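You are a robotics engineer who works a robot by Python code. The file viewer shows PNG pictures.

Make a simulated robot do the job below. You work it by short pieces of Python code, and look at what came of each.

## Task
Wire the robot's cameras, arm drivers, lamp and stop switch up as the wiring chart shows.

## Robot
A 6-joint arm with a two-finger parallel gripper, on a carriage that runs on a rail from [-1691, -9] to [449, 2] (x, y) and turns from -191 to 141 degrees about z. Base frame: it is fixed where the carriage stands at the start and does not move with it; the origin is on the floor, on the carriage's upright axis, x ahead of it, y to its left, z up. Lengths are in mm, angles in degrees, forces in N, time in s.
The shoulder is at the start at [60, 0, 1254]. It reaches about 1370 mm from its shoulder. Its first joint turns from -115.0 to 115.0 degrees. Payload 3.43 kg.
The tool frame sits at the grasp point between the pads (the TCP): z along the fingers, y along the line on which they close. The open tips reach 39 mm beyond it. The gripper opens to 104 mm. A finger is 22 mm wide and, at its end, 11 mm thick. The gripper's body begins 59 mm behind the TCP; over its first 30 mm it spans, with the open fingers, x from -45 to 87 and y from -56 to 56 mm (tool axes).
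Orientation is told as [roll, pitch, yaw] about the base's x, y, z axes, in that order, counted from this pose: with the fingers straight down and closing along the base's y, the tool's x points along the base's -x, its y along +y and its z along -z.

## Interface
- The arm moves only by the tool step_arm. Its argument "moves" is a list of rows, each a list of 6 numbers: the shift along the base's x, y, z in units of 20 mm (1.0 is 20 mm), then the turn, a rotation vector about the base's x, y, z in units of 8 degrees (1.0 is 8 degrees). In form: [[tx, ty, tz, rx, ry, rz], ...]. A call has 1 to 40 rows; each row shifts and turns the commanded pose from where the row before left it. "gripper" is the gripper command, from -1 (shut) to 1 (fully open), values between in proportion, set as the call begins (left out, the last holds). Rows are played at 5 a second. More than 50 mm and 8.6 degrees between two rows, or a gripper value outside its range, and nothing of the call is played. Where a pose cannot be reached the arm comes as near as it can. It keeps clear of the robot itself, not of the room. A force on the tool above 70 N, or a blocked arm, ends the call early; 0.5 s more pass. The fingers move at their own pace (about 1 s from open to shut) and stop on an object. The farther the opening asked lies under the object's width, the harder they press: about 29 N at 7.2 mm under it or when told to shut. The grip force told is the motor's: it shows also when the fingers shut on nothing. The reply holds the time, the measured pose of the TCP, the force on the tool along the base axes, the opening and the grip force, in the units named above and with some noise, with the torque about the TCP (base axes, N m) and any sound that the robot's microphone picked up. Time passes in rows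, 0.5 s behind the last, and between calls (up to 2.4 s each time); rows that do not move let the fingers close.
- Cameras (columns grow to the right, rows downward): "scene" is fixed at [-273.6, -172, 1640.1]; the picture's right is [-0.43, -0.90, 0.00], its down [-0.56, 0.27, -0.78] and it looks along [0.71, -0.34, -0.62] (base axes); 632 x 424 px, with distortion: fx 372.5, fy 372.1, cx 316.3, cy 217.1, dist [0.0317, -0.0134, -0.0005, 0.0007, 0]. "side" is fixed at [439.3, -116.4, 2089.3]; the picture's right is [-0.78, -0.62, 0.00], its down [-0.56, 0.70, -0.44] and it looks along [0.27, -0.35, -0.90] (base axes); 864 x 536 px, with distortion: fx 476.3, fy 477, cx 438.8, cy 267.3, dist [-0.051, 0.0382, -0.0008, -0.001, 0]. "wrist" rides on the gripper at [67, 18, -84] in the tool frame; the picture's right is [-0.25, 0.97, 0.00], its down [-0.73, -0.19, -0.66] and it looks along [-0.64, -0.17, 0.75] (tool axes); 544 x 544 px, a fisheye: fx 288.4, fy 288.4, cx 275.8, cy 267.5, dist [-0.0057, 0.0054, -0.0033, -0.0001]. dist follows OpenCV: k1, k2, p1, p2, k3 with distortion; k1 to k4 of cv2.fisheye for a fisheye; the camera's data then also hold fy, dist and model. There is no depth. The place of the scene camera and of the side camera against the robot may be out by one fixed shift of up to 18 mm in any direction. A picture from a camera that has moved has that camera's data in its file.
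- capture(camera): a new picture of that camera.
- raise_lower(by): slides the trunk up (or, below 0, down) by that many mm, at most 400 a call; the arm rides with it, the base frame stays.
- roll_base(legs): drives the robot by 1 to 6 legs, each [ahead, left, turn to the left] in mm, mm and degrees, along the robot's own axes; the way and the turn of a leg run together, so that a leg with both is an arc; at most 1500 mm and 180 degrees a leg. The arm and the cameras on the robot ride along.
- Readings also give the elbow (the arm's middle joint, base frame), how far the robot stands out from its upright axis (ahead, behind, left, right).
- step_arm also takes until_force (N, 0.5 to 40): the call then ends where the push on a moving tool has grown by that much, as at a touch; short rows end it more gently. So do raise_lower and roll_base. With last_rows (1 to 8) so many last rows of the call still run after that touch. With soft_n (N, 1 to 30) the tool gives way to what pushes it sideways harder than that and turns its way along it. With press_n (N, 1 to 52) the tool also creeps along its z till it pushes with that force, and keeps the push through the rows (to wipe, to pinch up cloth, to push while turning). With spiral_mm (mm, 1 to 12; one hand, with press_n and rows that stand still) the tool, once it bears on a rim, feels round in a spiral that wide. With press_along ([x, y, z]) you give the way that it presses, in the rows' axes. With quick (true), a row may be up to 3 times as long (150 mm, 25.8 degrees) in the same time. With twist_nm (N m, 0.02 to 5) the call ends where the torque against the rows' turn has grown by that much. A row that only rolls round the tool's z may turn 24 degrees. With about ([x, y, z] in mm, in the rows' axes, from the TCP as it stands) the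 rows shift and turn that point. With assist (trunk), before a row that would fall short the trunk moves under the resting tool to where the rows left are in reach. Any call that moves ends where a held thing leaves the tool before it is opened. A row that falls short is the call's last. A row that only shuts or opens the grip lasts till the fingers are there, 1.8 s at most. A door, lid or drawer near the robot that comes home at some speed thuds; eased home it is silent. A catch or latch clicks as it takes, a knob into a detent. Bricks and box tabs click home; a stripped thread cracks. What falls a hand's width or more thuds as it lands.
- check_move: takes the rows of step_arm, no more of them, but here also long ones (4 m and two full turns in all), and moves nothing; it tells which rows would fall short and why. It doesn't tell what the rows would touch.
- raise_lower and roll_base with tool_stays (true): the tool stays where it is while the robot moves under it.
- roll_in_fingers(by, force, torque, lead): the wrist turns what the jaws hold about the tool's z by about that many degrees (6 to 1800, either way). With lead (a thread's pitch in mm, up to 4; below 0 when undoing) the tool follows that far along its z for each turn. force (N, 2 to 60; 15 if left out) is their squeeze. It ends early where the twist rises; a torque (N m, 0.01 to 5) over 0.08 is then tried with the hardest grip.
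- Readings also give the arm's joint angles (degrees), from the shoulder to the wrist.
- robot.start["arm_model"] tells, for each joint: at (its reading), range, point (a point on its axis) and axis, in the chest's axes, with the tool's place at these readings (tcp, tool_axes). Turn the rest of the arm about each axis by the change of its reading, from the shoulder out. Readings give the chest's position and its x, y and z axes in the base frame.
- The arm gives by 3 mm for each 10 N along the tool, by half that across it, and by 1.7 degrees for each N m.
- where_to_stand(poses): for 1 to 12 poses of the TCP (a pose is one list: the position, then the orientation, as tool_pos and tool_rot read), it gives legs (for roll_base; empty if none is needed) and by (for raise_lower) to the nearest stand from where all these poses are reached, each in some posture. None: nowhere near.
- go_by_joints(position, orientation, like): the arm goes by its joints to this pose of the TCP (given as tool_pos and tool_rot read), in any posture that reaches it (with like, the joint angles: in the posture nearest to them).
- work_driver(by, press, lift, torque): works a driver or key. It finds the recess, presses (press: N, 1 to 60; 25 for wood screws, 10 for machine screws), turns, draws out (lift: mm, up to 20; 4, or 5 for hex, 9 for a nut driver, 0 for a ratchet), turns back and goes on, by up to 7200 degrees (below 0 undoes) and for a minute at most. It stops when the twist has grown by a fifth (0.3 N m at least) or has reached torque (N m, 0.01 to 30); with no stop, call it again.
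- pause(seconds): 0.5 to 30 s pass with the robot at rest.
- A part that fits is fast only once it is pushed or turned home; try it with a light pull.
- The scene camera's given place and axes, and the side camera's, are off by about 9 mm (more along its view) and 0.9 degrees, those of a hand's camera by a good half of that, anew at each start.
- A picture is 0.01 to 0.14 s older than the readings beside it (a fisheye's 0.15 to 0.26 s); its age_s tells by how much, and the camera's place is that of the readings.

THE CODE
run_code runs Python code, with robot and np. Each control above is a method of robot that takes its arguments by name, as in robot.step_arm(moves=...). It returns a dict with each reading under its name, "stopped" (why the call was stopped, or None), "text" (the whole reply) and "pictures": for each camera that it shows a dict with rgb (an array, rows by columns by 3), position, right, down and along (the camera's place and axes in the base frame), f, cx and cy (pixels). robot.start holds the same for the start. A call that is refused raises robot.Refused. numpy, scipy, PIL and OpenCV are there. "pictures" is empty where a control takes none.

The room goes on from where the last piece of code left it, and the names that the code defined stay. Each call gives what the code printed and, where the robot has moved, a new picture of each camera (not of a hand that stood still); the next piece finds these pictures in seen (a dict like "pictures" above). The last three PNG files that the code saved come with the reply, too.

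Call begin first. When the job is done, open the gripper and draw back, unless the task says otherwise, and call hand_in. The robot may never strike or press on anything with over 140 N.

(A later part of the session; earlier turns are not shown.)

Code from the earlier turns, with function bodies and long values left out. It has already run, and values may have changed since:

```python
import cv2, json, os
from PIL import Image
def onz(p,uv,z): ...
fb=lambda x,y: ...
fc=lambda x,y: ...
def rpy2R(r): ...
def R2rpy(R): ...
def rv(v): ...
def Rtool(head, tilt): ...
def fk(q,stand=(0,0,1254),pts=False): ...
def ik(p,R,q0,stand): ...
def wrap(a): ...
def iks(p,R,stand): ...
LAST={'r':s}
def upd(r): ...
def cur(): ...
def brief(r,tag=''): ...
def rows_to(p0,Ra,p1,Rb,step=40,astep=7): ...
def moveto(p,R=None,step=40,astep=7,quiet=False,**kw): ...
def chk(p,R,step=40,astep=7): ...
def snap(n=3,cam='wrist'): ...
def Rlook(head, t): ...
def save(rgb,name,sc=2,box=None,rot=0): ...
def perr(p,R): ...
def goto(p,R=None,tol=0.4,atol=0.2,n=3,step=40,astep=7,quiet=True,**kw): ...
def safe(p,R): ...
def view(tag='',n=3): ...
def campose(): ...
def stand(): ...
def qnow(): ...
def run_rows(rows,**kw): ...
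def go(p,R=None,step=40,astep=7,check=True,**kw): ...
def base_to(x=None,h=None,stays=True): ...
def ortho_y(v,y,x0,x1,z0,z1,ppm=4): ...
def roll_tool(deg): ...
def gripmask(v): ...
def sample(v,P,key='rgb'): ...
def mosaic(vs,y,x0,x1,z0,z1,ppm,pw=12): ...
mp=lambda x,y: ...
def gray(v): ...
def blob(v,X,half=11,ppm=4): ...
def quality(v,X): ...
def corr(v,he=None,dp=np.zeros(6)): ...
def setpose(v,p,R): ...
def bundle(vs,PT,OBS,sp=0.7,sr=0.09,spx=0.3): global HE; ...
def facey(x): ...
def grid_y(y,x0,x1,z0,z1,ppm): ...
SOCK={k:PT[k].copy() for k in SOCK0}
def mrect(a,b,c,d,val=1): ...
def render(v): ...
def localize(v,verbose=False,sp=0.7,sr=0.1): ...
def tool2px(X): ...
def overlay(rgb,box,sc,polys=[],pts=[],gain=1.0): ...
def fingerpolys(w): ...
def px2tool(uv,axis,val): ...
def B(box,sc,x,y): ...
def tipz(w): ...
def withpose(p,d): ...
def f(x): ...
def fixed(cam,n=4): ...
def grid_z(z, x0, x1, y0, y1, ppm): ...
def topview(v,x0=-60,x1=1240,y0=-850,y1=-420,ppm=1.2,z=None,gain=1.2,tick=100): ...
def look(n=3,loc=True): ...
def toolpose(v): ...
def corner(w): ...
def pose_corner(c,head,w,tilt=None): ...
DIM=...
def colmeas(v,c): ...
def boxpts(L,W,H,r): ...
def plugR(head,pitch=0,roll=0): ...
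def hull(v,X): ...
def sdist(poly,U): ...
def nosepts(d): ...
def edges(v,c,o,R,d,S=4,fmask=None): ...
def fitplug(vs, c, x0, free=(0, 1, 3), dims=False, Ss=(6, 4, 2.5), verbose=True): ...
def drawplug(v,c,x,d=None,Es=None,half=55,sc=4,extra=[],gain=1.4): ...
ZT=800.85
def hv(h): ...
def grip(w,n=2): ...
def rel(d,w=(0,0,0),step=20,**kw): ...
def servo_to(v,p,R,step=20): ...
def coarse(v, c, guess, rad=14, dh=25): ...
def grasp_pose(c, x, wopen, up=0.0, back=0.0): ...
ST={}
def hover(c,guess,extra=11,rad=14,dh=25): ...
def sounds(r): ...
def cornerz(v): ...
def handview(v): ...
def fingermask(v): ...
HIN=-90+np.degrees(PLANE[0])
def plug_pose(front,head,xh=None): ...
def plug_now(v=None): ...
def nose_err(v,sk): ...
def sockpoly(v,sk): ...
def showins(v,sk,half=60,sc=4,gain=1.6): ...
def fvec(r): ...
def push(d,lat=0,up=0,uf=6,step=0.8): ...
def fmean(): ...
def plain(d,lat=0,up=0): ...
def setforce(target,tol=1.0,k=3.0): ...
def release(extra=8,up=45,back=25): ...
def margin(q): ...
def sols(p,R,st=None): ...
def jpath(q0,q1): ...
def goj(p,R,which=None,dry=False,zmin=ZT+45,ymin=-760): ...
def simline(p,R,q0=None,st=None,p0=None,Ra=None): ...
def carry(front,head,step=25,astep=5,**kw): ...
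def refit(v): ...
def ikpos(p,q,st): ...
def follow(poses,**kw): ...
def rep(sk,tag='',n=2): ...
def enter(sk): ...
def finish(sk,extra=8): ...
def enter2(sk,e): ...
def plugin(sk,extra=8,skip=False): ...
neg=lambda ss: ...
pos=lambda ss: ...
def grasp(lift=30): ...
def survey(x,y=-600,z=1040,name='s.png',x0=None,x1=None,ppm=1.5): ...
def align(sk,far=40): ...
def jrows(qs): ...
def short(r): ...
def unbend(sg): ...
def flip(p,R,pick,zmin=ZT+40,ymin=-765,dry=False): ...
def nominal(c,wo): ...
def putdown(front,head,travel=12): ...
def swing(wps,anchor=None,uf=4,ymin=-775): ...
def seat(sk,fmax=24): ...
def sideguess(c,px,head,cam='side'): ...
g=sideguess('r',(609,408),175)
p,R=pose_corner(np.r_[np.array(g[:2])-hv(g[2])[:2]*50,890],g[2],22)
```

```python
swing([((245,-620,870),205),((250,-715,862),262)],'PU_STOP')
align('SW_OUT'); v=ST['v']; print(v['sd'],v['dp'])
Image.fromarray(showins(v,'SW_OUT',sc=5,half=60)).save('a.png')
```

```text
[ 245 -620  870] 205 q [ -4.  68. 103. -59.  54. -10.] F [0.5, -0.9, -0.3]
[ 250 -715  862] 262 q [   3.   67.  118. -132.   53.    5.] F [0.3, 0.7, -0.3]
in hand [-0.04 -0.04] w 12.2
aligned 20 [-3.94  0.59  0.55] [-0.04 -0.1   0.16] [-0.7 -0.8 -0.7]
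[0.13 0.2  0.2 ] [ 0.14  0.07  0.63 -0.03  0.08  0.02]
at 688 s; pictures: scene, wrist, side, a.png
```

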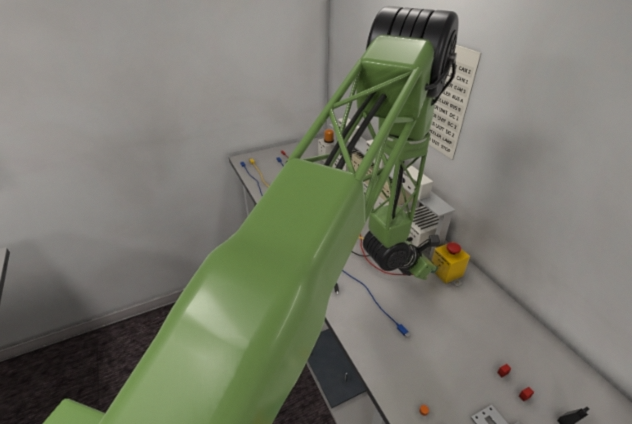

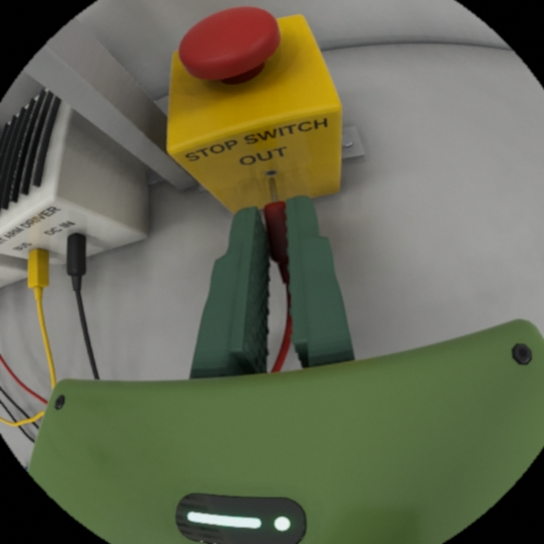

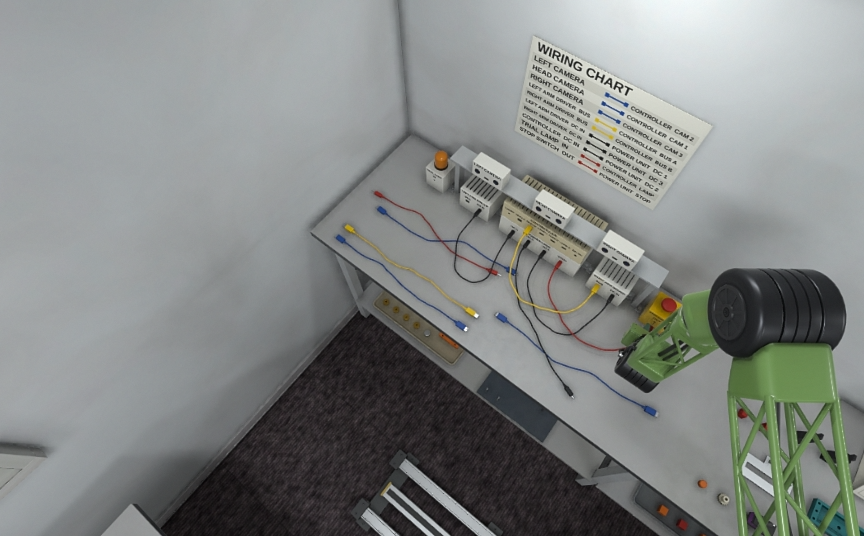

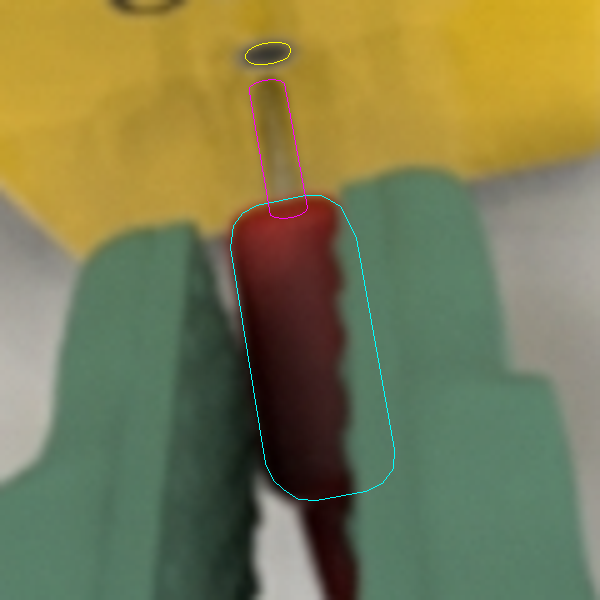

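```python
plugin('SW_OUT'); os.rename('a.png','c.png')
go([255,-660,930])
g=sideguess('k',(568,391),158)
p,R=pose_corner(np.r_[np.array(g[:2])-hv(g[2])[:2]*50,900],g[2],22); go(p,R); brief(LAST['r'])
x=hover('k',g)
```

```text
near e [-1.97 -0.28  0.29] F [-0.1 -0.1 -0.7] n 19 
enter e [-0.14 -0.08 -0.15] F [-1.2  0.5  1.1] n 16 stop
enter2 e [2.38 0.14 0.65] F [-2.4  2.9  3.2] n 16 
seat e [4.82 0.12 0.73] F [-2.3  0.6  1.1] n 11 
seat e [6.59 0.15 0.76] F [-5.   1.9 -0.2] n 13 
seat e [7.71 0.08 0.84] F [-7.8  2.4 -0.1] n 15 
seat e [9.95 0.12 0.73] F [-8.4  0.6  0. ] n 12 
seat e [12.73  0.17  0.72] F [-7.8 -0.4 -0.1] n 9  heard: snap
seat e [12.79  0.1   0.7 ] F [-13.4  -2.5   1.7] n 6 
body gap 0.21 ['heard: snap']
pull e [12.7   0.12  0.77] F [ 2.6 -2.3  2. ] n 7 
open 19.5 [ 0.4 -0.3  0.3] []
[ 0.7 -0.5 -0.6] []
SW_OUT left with gap 0.62 lat 0.03 head -0.7
guess [ 321.46 -511.08  158.  ]
 t 720.2 pos [378.1, -533.9, 925.3] rot [-0.1, 49.8, -22.0] F [1.1, -0.4, 0.6] w 19.5 gf 0.2 q [-6, 69, 0, 86, -13, 74, -7] 
fit k [ 319.6  -511.55  806.5   159.64    0.      0.  ] {} n [70] med 0.09
fit k [ 321.66 -510.85  806.5   160.63    0.      0.  ] {} n [52] med 0.09
 t 723.3 pos [349.6, -524.1, 841.8] rot [0.0, 50.1, -20.5] F [0.3, 0.5, 0.2] w 22.1 gf 0.0 q [-6, 74, 0, 87, -15, 68, -6]
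at 723 s; pictures: scene, wrist, side, c.png, a.png
```

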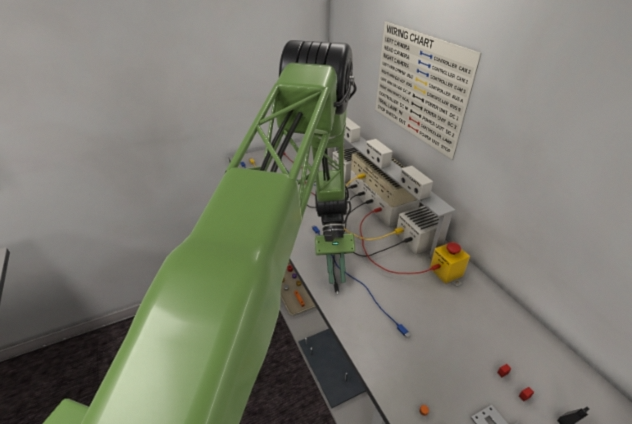

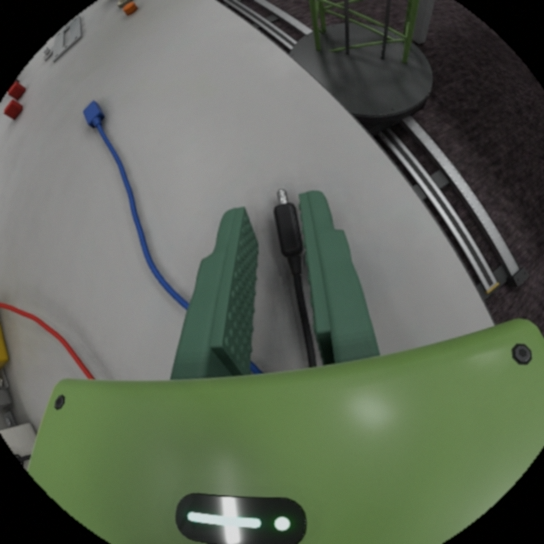

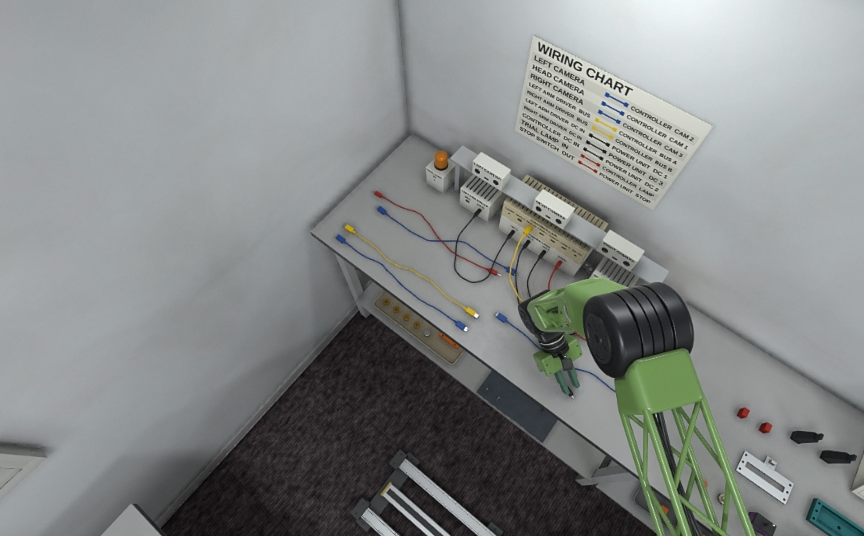

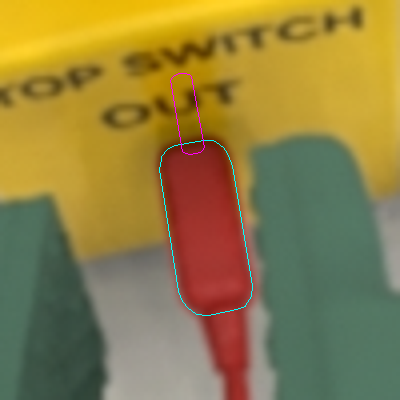

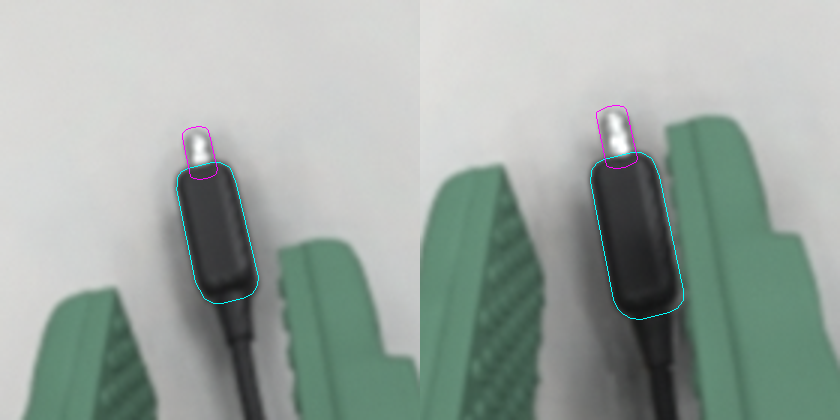

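```python
grasp()
swing([((370,-570,890),190),((460,-660,930),235),((520,-715,930),268)],'DC2')
align('C_DC'); plugin('C_DC')
```

```text
touch True cz [-0.03 -0.26] err fwd/lat 0.19 1.04
shut w 11.9 gf 28.8 cz [-0.06 -0.39] xh [ 27.27   0.27 -18.85]
lifted [ 27.2    0.19 -18.85] 11.9 [0.0, 0.5, -0.4] []
[ 370 -570  890] 190 q [-10.  69.  88. -35.  68. -17.] F [-0.7, 0.1, -0.1]
[ 460 -660  930] 235 q [-12.  66.  90. -69.  55. -29.] F [-0.3, -1.1, -0.8]
[ 520 -715  930] 268 q [ -10.   65.   94. -103.   42.  -27.] F [0.0, -0.5, 0.1]
in hand [ 0.07 -0.08] w 11.9
aligned 37 [-3.55  0.32 -0.11] [-0.15  0.16  0.12] [-0.2 -0.9 -0.1]
near e [-1.66 -0.67 -0.24] F [-0.3  0.1  0.2] n 35 
near e [-1.69 -0.65 -0.21] F [ 0.4  0.2 -0.3] n 37 
near e [-0.61 -0.14  0.15] F [-0.9 -0.4 -0.4] n 36 stop
enter e [ 1.98 -0.04  0.2 ] F [-3.3  0.6 -0.1] n 33 
seat e [3.7  0.02 0.18] F [-6.6 -1.7  0.7] n 33 
seat e [4.52 0.   0.17] F [-10.   -1.3  -0.4] n 31 
seat e [ 7.27 -0.02  0.21] F [-9.4 -2.   2.3] n 26 
seat e [ 9.1  -0.05  0.25] F [-11.2  -1.6   0. ] n 26  heard: snap
seat e [ 9.1  -0.05  0.24] F [-14.6   0.4  -3.4] n 27 
body gap 0.4 ['heard: snap']
pull e [ 9.02 -0.15  0.37] F [ 2.5  2.8 -1.6] n 26 
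open 20.0 [ 0.8 -0.2  0.1] []
[ 0.29 -1.   -0.4 ] []
C_DC left with gap 0.28 lat 0.17 head 0.8
at 777 s; pictures: scene, wrist, side, g.png, a.png
```

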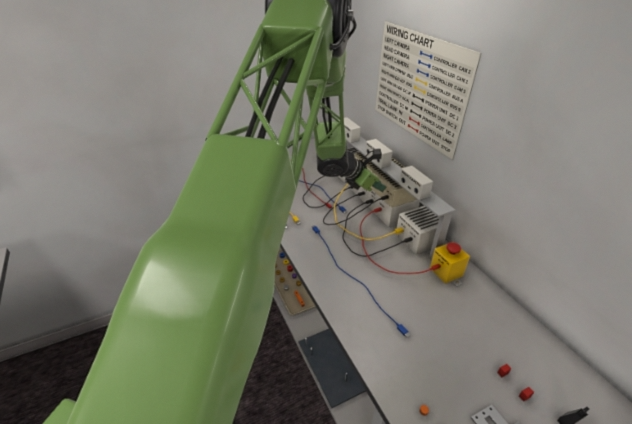

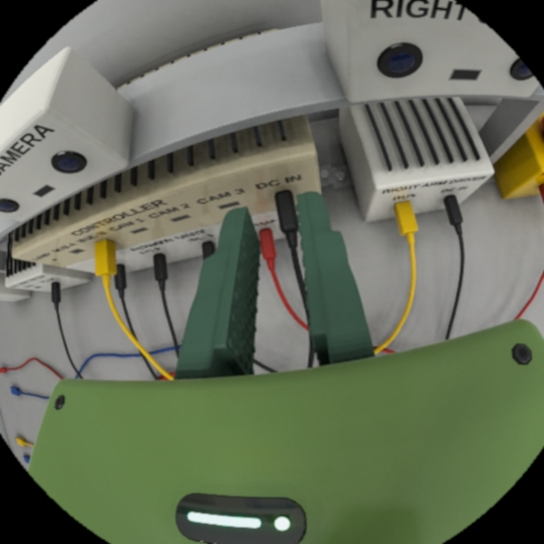

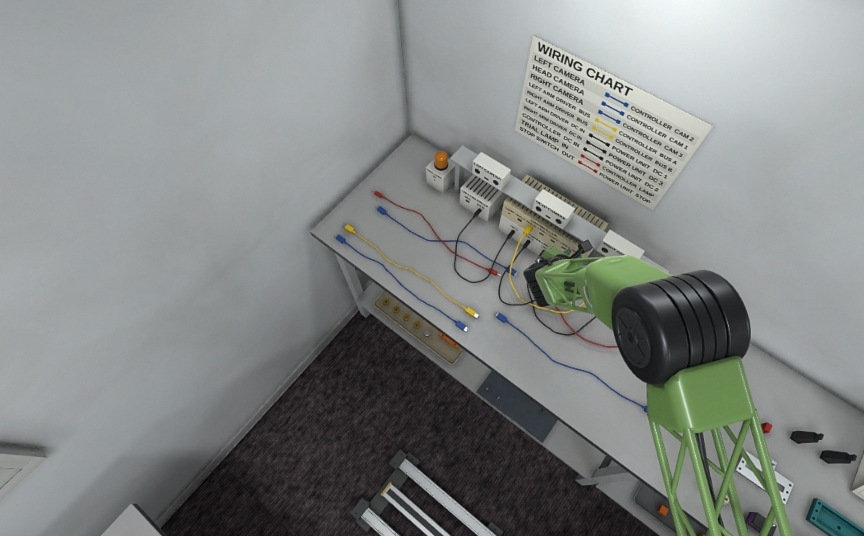

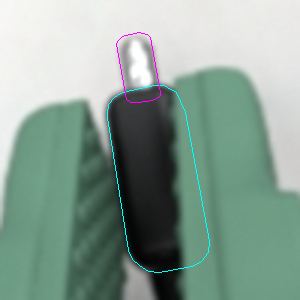

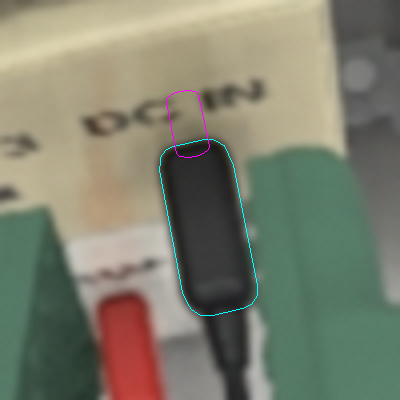

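```python
go([525,-660,1000]); go([540,-580,1000])
for nm,(p,R) in {'pick':pose_corner((587,-573,802),3,26),'hov':pose_corner((555,-575,835),3,26),'CAM3':plug_pose(SOCK['CAM3'],HIN),'RCAM':plug_pose(SOCK['RCAM'],HIN)}.items():
    print(nm,[np.round(q) for q in sols(p,R)])
p,R=pose_corner((560,-573,950),3,22); flip(p,R,pick=pos)
x=hover('b',(605,-572,3)); os.rename('a.png','b.png')
grasp()
h=handview(ST['vl'])
for fr in ((0,1),(0,1,3),(0,1,2),(0,4)): fitplug([h],'b',ST['xh'],free=fr,Ss=(3,2))
Image.fromarray(drawplug(h,'b',ST['xh'],half=50,sc=7,gain=2.2)).save('g.png')
```

```text
pick [array([ -1.,  73.,  97., 127.,  43.,  10.]), array([  -1.,   73.,   97.,  -53.,  -43., -170.])]
hov [array([  0.,  70., 101., 127.,  45.,   9.]), array([   0.,   70.,  101.,  -53.,  -45., -171.])]
CAM3 [array([ -6.,  70.,  80., -98.,  37., -40.]), array([ -6.,  70.,  80.,  82., -37., 140.])]
RCAM [array([  -1.,   59.,   98., -113.,   37.,  -28.]), array([ -1.,  59.,  98.,  67., -37., 152.])]
flip [ -16.   60.  102. -102.   44.  -24.] -> [ -0.  61. 105. 123.  42.  15.] min z 948.0 min y -673.0
 t 791.8 pos [549.3, -575.2, 974.5] rot [-0.1, 50.0, -177.2] F [-0.3, 0.0, -0.3] w 20.0 gf 0.1 q [0, 61, 0, 105, 123, 42, 15] 
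fit b [ 604.42 -574.03  805.6     1.      0.      0.  ] {} n [78] med 0.08
fit b [ 604.98 -574.84  805.6     1.34    0.      0.  ] {} n [92] med 0.08
 t 795.0 pos [571.0, -575.0, 843.1] rot [0.3, 49.6, -178.2] F [-0.4, 0.4, 0.5] w 26.2 gf 0.1 q [-2, 72, 0, 98, 129, 43, 10] 
touch True cz [0.78 0.36] err fwd/lat -0.54 -0.76
shut w 15.8 gf 28.6 cz [0.17 0.28] xh [ 26.16   0.57 -20.34]
lifted [ 26.17   0.45 -20.34] 15.8 [-0.1, -0.3, -0.1] []
fit b [ 26.16   0.46 -20.34   0.     0.     0.  ] {} n [31] med 0.18
fit b [ 26.18   0.56 -20.34   1.36   0.     0.  ] {} n [27] med 0.07
fit b [ 24.29  -0.41 -15.63   0.     0.     0.  ] {} n [30] med 0.15
fit b [ 25.21   0.15 -20.34   0.   -15.6    0.  ] {} n [28] med 0.17
at 803 s; pictures: scene, wrist, side, b.png, g.png
```

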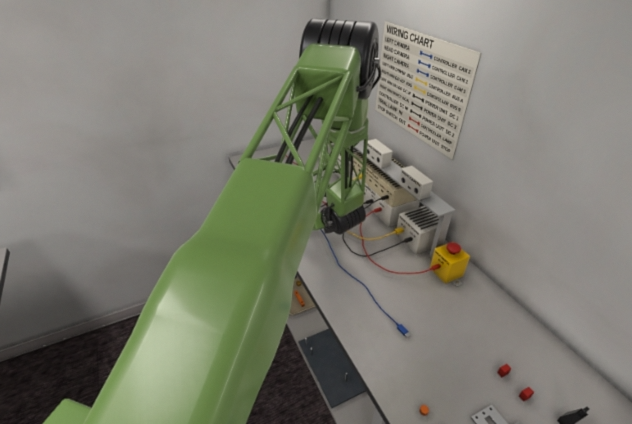

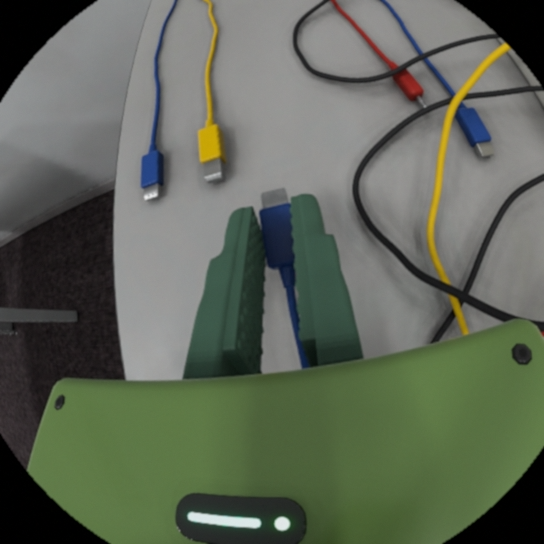

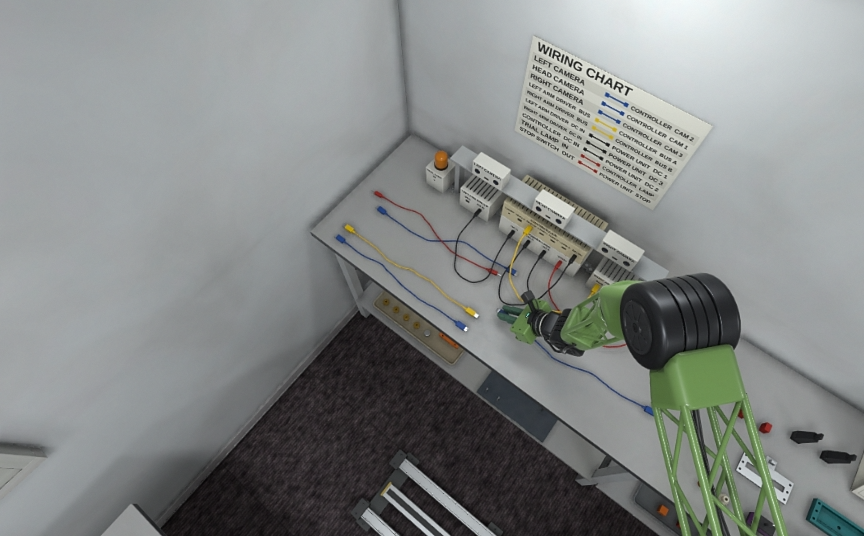

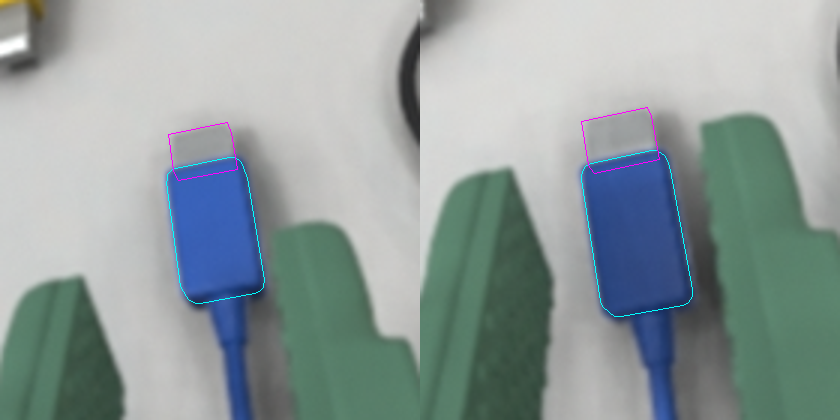

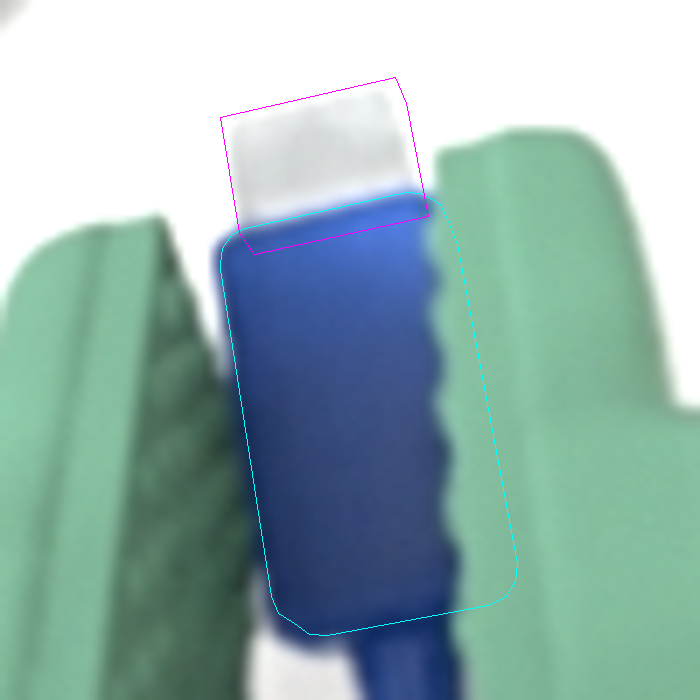

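```python
DIM['b']['NL']=8.0
carry((595,-590,935),1)
p,R=plug_pose((562,-715,945),-88); flip(p,R,pick=neg)
align('CAM3'); Image.fromarray(showins(ST['v'],'CAM3',sc=4,half=55)).save('b.png')
plugin('CAM3')
```

```text
flip [ -1.  63. 102. 124.  41.  16.] -> [-11.  65.  91.  78. -40. 148.] min z 927.0 min y -746.0
unbend t 807.1 pos [523.1, -662.7, 955.8] rot [9.4, 21.5, 141.3] F [0.3, -0.4, 0.6] w 15.8 gf 29.4 q [-5, 61, 0, 95, 107, -10, 72] 
 t 809.6 pos [560.6, -690.9, 966.6] rot [0.2, 49.9, 91.9] F [-0.3, 0.7, 0.4] w 15.8 gf 29.0 q [-11, 65, 0, 90, 78, -40, 148] 
in hand [-0.2   0.25] w 15.8
aligned 55 [-4.37 -0.93  0.86] [ 0.21 -0.01  0.14] [ 0.4 -0.5 -0.5]
near e [-2.26  0.77  0.74] F [ 0.2 -1.2  0.6] n 55 
near e [-1.14  0.2   0.14] F [ 0.7  0.5 -0.4] n 49 stop
enter e [1.48 0.26 0.14] F [-4.8 -1.1 -0.6] n 52 
seat e [2.78 0.05 0.14] F [-7.9 -0.3 -0.3] n 47 
seat e [3.66 0.05 0.12] F [-11.4  -0.4   1.9] n 47 
seat e [6.35 0.09 0.08] F [-9.3  0.4 -0.3] n 37 
seat e [8.07 0.06 0.12] F [-10.3  -0.7   0.9] n 31  heard: snap
seat e [8.12 0.05 0.11] F [-13.7  -0.2   2.6] n 34 
body gap -0.12 ['heard: snap']
pull e [8.11 0.1  0.11] F [ 2.4 -0.5  0.5] n 34 
open 23.4 [-0.9   0.31 -0.3 ] []
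[-0.6  0.1  0. ] []
CAM3 left with gap 0.22 lat 0.35 head 0.1
at 841 s; pictures: scene, wrist, side, b.png, a.png
```

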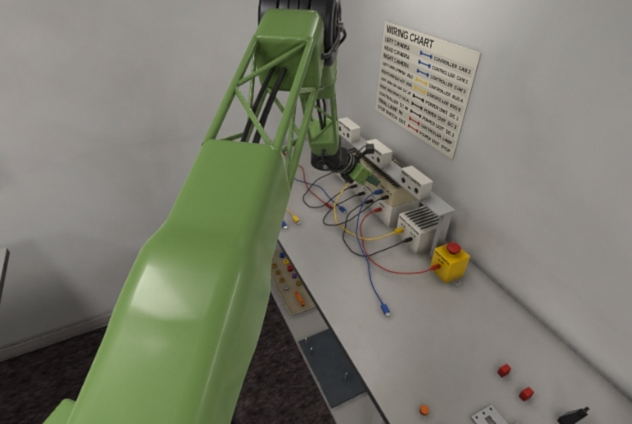

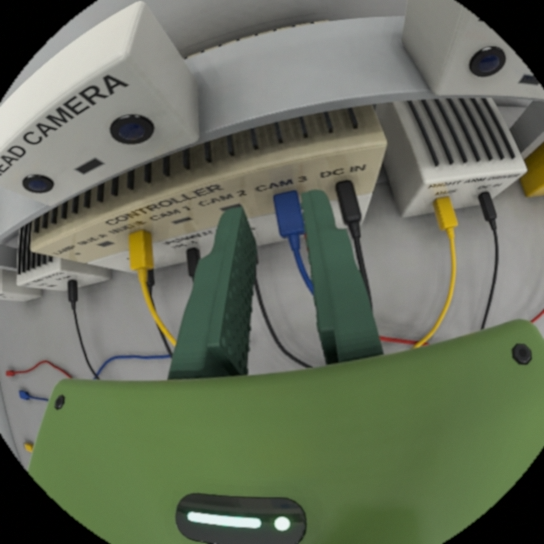

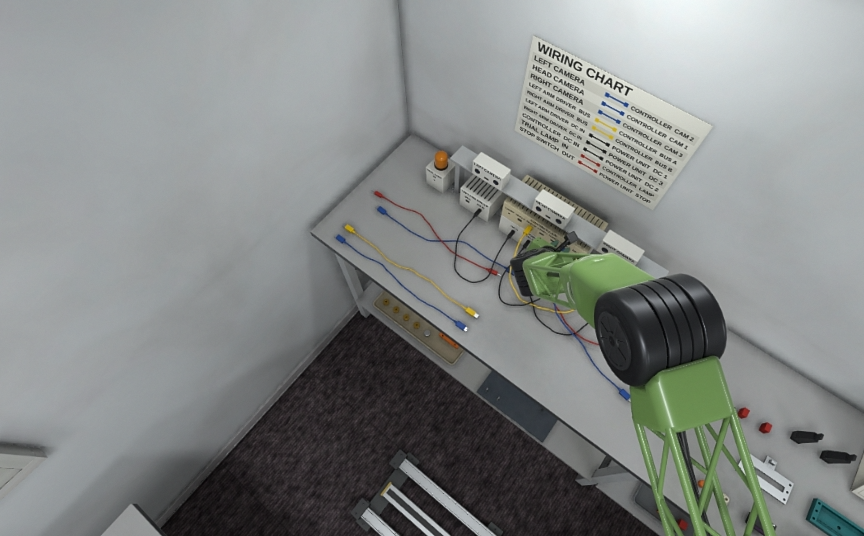

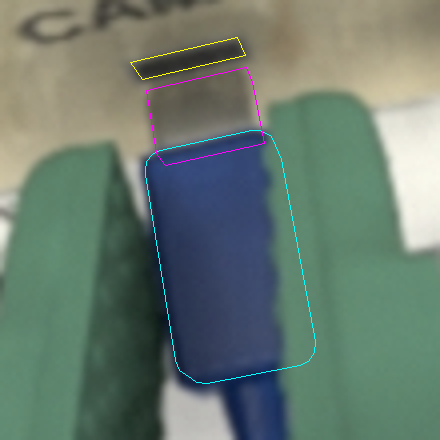

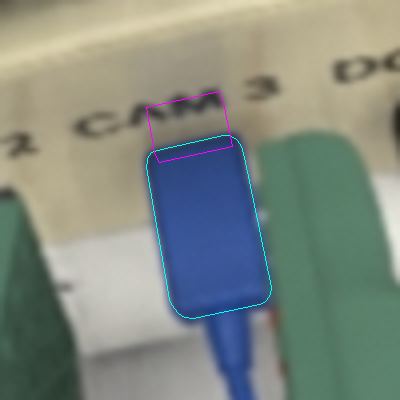

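```python
go([560,-680,1010]); g=sideguess('b',(385,309),170,'scene'); go([520,-600,1030])
p,R=pose_corner(np.r_[np.array(g[:2])-hv(g[2])[:2]*50,970],g[2]+5,22); flip(p,R,pick=pos)
x=hover('b',g,rad=20); os.rename('a.png','b.png')
grasp()
```

```text
guess [ 199.9  -598.49  170.  ]
flip [-14.  58. 104.  77. -43. 156.] -> [  0.  61.  98. -32.  67. -14.] min z 965.0 min y -688.0
unbend t 847.9 pos [421.0, -556.6, 1008.5] rot [2.8, 11.3, -175.0] F [-0.3, -0.4, -0.2] w 23.4 gf 0.0 q [-2, 52, 0, 111, 40, 10, 94] 
 t 854.0 pos [258.0, -608.0, 994.1] rot [0.0, 49.8, -4.8] F [-0.4, -0.8, -0.3] w 23.4 gf 0.0 q [0, 61, 0, 98, -32, 67, -14] 
fit b [ 195.67 -597.8   805.6   170.51    0.      0.  ] {} n [79] med 0.2
fit b [ 198.12 -596.9   805.6   170.54    0.      0.  ] {} n [95] med 0.09
 t 857.5 pos [231.0, -604.0, 839.6] rot [-0.1, 49.6, -9.7] F [-0.5, -0.2, 0.0] w 25.7 gf 0.1 q [2, 73, 0, 95, -31, 60, -8] 
touch True cz [ 1.52 -0.5 ] err fwd/lat 1.24 1.63
shut w 16.3 gf 28.7 cz [0.33 0.24] xh [ 27.76   0.65 -20.35]
lifted [ 27.76   0.46 -20.35] 16.3 [0.2, -0.1, 0.1] []
at 866 s; pictures: scene, wrist, side, b.png, g.png
```

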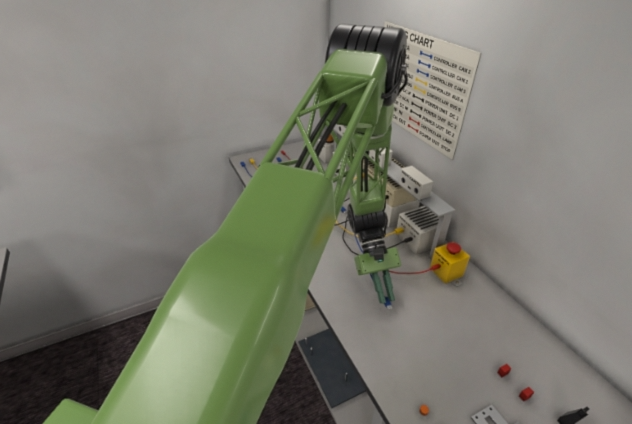

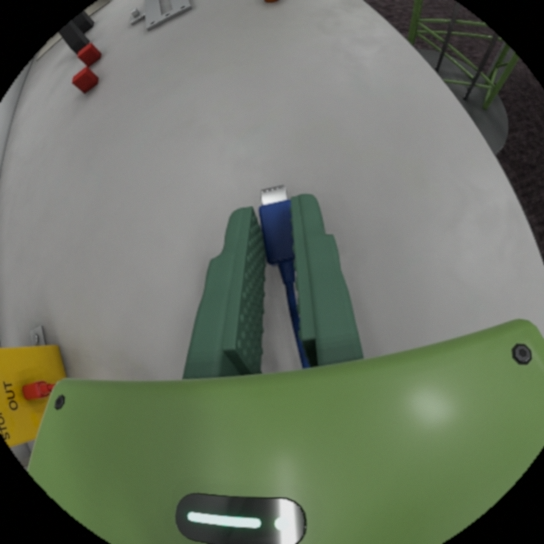

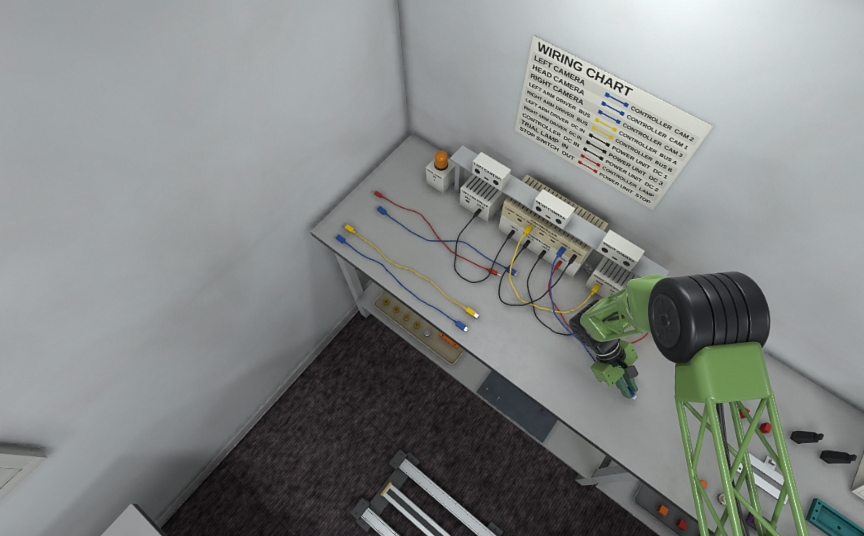

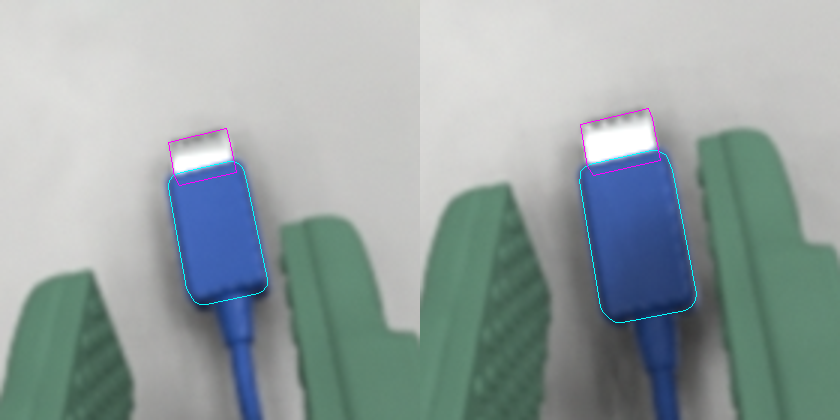

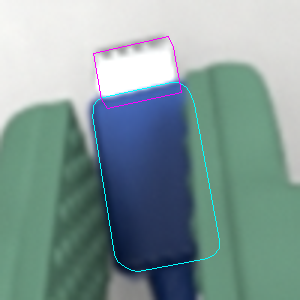

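```python
swing([((290,-620,910),200),((390,-690,1000),245),((430,-720,1015),268)],'CAM3')
align('RCAM'); print(ST['v']['sd']); Image.fromarray(showins(ST['v'],'RCAM',sc=4,half=70)).save('b.png')
```

```text
[ 290 -620  910] 200 q [ -6.  66.  97. -49.  60. -17.] F [0.5, -0.9, -0.2]
[ 390 -690 1000] 245 q [ -8.  58. 103. -85.  49. -25.] F [0.4, 0.6, 0.2]
[ 430 -720 1015] 268 q [  -6.   56.  107. -112.   42.  -21.] F [-1.2, -0.2, 0.3]
in hand [0.01 0.08] w 16.3
aligned 20 [-4.55  0.49 -0.44] [ 0.09  0.19 -0.01] [-0.9  0.4 -0.1]
[0.18 0.18 0.16]
at 886 s; pictures: scene, wrist, side, b.png
```

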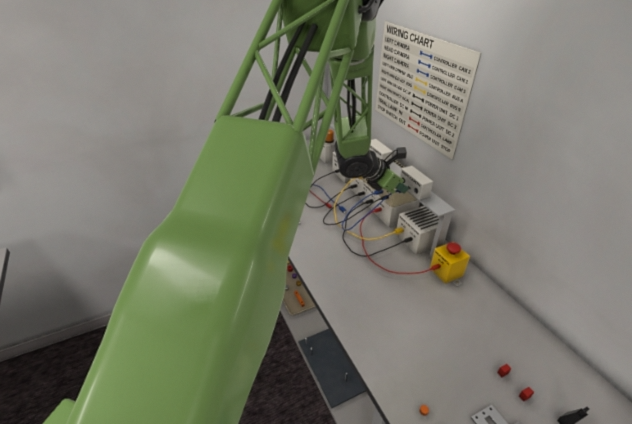

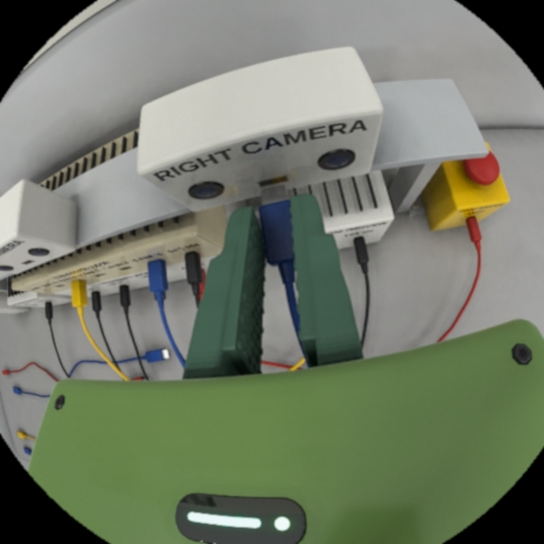

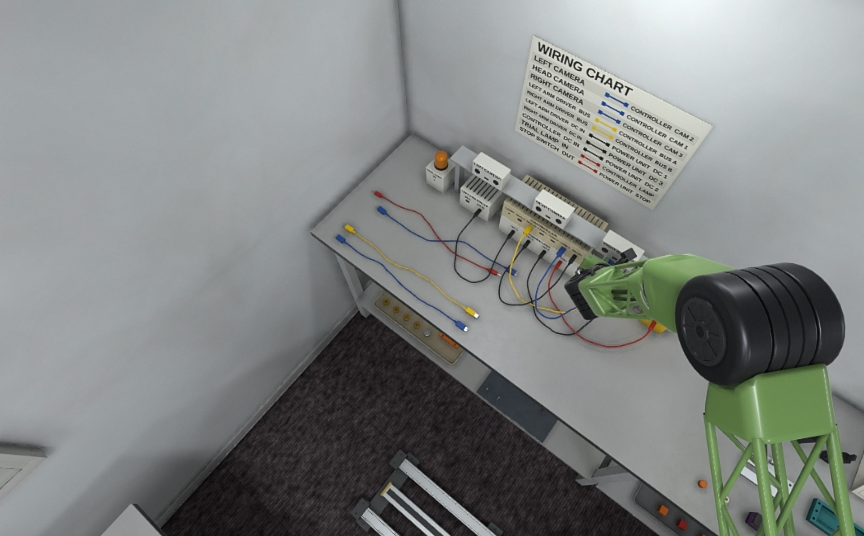

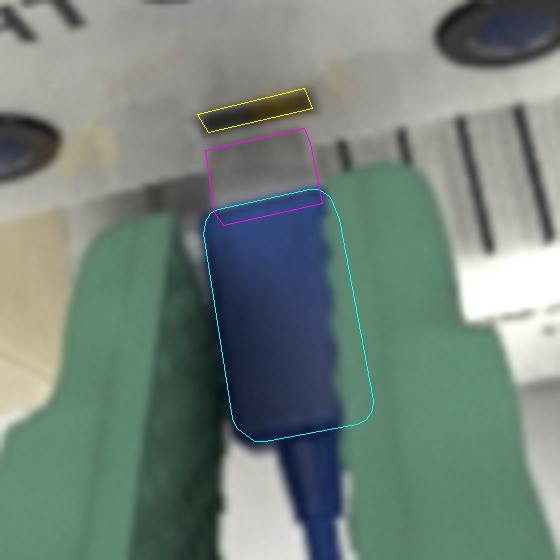

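```python
plugin('RCAM',extra=7)
go([440,-620,1090])
r=base_to(x=200,h=-44,stays=False); brief(r); print(stand())
v=look(2); print(v['nloc'],v.get('dp'))
survey(880,-590,1040,x0=560,x1=1230,ppm=2)
```

```text
near e [-1.76  0.09 -0.45] F [-0.1 -0.5 -0.3] n 23 
enter e [-1.15 -0.36 -0.57] F [ 0.5 -0.2  0. ] n 22 stop
enter2 e [-1.23 -0.37 -1.1 ] F [ 1.  -0.1  2.5] n 22 stop
enter2 e [ 0.13 -0.43 -0.55] F [-2.3 -0.3 -0.6] n 21 
enter2 e [ 1.56 -0.07 -0.57] F [-6.1 -0.4 -2. ] n 20 
seat e [ 2.78  0.14 -0.56] F [-7.6  0.8 -0.8] n 21 
seat e [ 3.8   0.17 -0.58] F [-10.8  -0.3  -3.6] n 19 
seat e [ 6.54  0.08 -0.56] F [-9.6 -0.3 -3.6] n 21  heard: snap
seat e [ 8.05  0.17 -0.5 ] F [-8.6 -0.3  2. ] n 18 
seat e [ 8.18  0.15 -0.57] F [-16.   -2.6   1.7] n 19 
body gap -0.18 ['heard: snap']
pull e [ 8.1   0.12 -0.58] F [4.5 2.  3.4] n 20 
open 23.5 [ 0.4 -0.6 -0.5] []
[ 0.4 -0.5  0.3] []
RCAM left with gap 0.77 lat -0.27 head -0.3
 t 918.2 pos [864.9, -617.1, 1093.5] rot [-0.3, 49.9, 90.4] F [0.0, -1.7, 0.2] w 23.5 gf 0.1 q [-10, 50, 0, 113, -110, 42, -21] 
(207.3, np.float64(-43.946589524575096), 1254.4)
30 [-0.61  0.05 -0.73 -0.   -0.03  0.01]
at 920 s; pictures: scene, wrist, side, a.png, s.png
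```

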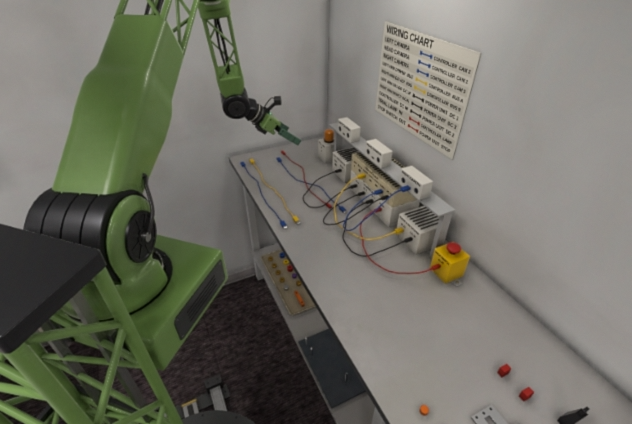

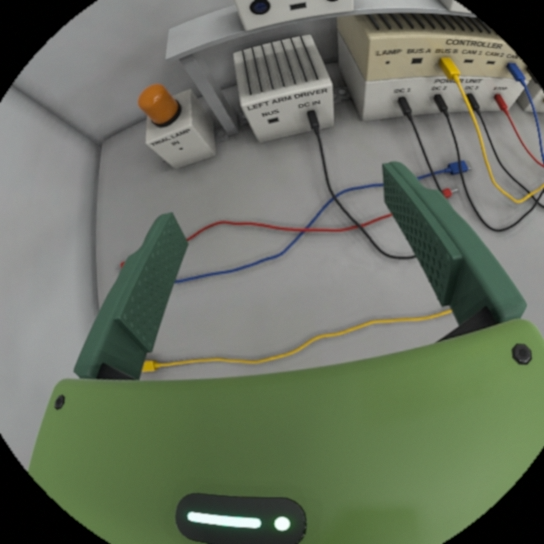

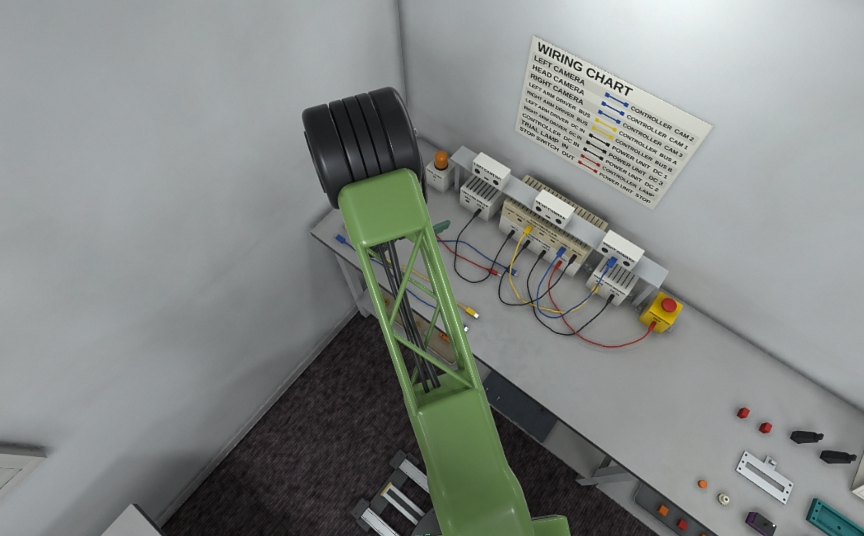

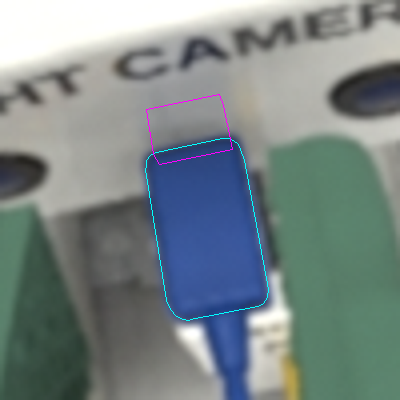

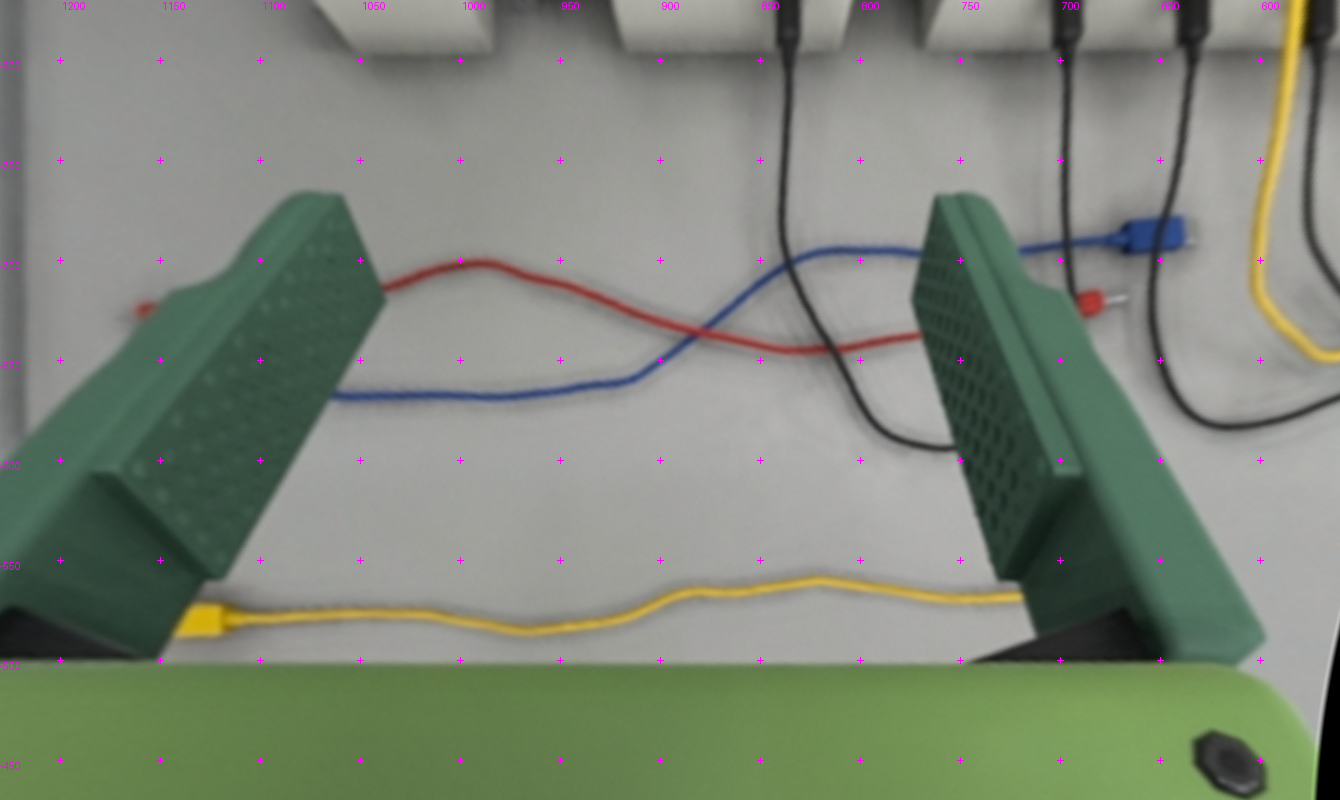

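```python
grip(26,2)
p,R=pose_corner((1060,-633,960),0,26); flip(p,R,pick=pos)
x=hover('b',(1110,-633,0)); os.rename('a.png','b.png')
grasp()
for front,head in [((1150,-620,860),5),((1165,-560,960),20),((1165,-500,1030),30)]:
    carry(front,head,step=15,until_force=3); brief(LAST['r'])
sc=fixed('scene',4); save(sc['rgb'],'c.png',6,(230,110,400,250))
```

```text
flip [ -12.   54.  112. -110.   44.  -16.] -> [ -1.  63.  93. 116.  35.  29.] min z 960.0 min y -709.0
 t 934.0 pos [1046.9, -631.2, 983.3] rot [0.3, 50.2, -179.3] F [-0.7, 0.6, 0.1] w 25.8 gf 0.0 q [-1, 63, 0, 93, 116, 36, 28] 
fit b [1108.18 -634.99  805.6    -1.92    0.      0.  ] {} n [81] med 0.12
fit b [1108.59 -633.79  805.6    -1.99    0.      0.  ] {} n [90] med 0.16
 t 937.6 pos [1076.5, -631.7, 841.7] rot [0.2, 50.2, 177.9] F [0.5, 0.3, 0.3] w 25.8 gf 0.1 q [-2, 75, 0, 85, 125, 36, 22] 
touch True cz [-0.1   0.11] err fwd/lat -1.29 0.96
shut w 16.0 gf 28.7 cz [0.2  0.66] xh [ 28.14   0.48 -20.39]
lifted [ 28.16   0.4  -20.39] 16.0 [0.9, 0.6, -0.7] []
 t 948.3 pos [1119.4, -622.3, 878.5] rot [-0.2, 50.1, -175.6] F [-0.5, -0.3, 0.0] w 16.0 gf 29.3 q [-4, 74, 0, 80, 110, 35, 34] 
 t 953.5 pos [1142.1, -571.4, 978.4] rot [0.0, 50.1, -159.7] F [-1.0, -0.9, -0.9] w 16.0 gf 28.4 q [-5, 67, 0, 80, 89, 41, 45] 
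 t 957.6 pos [1140.8, -513.0, 1053.4] rot [0.3, 50.0, -149.9] F [-1.0, -0.5, -0.4] w 16.0 gf 28.7 q [-7, 62, 0, 84, 81, 45, 47]
at 958 s; pictures: scene, wrist, side, b.png, g.png, c.png
```

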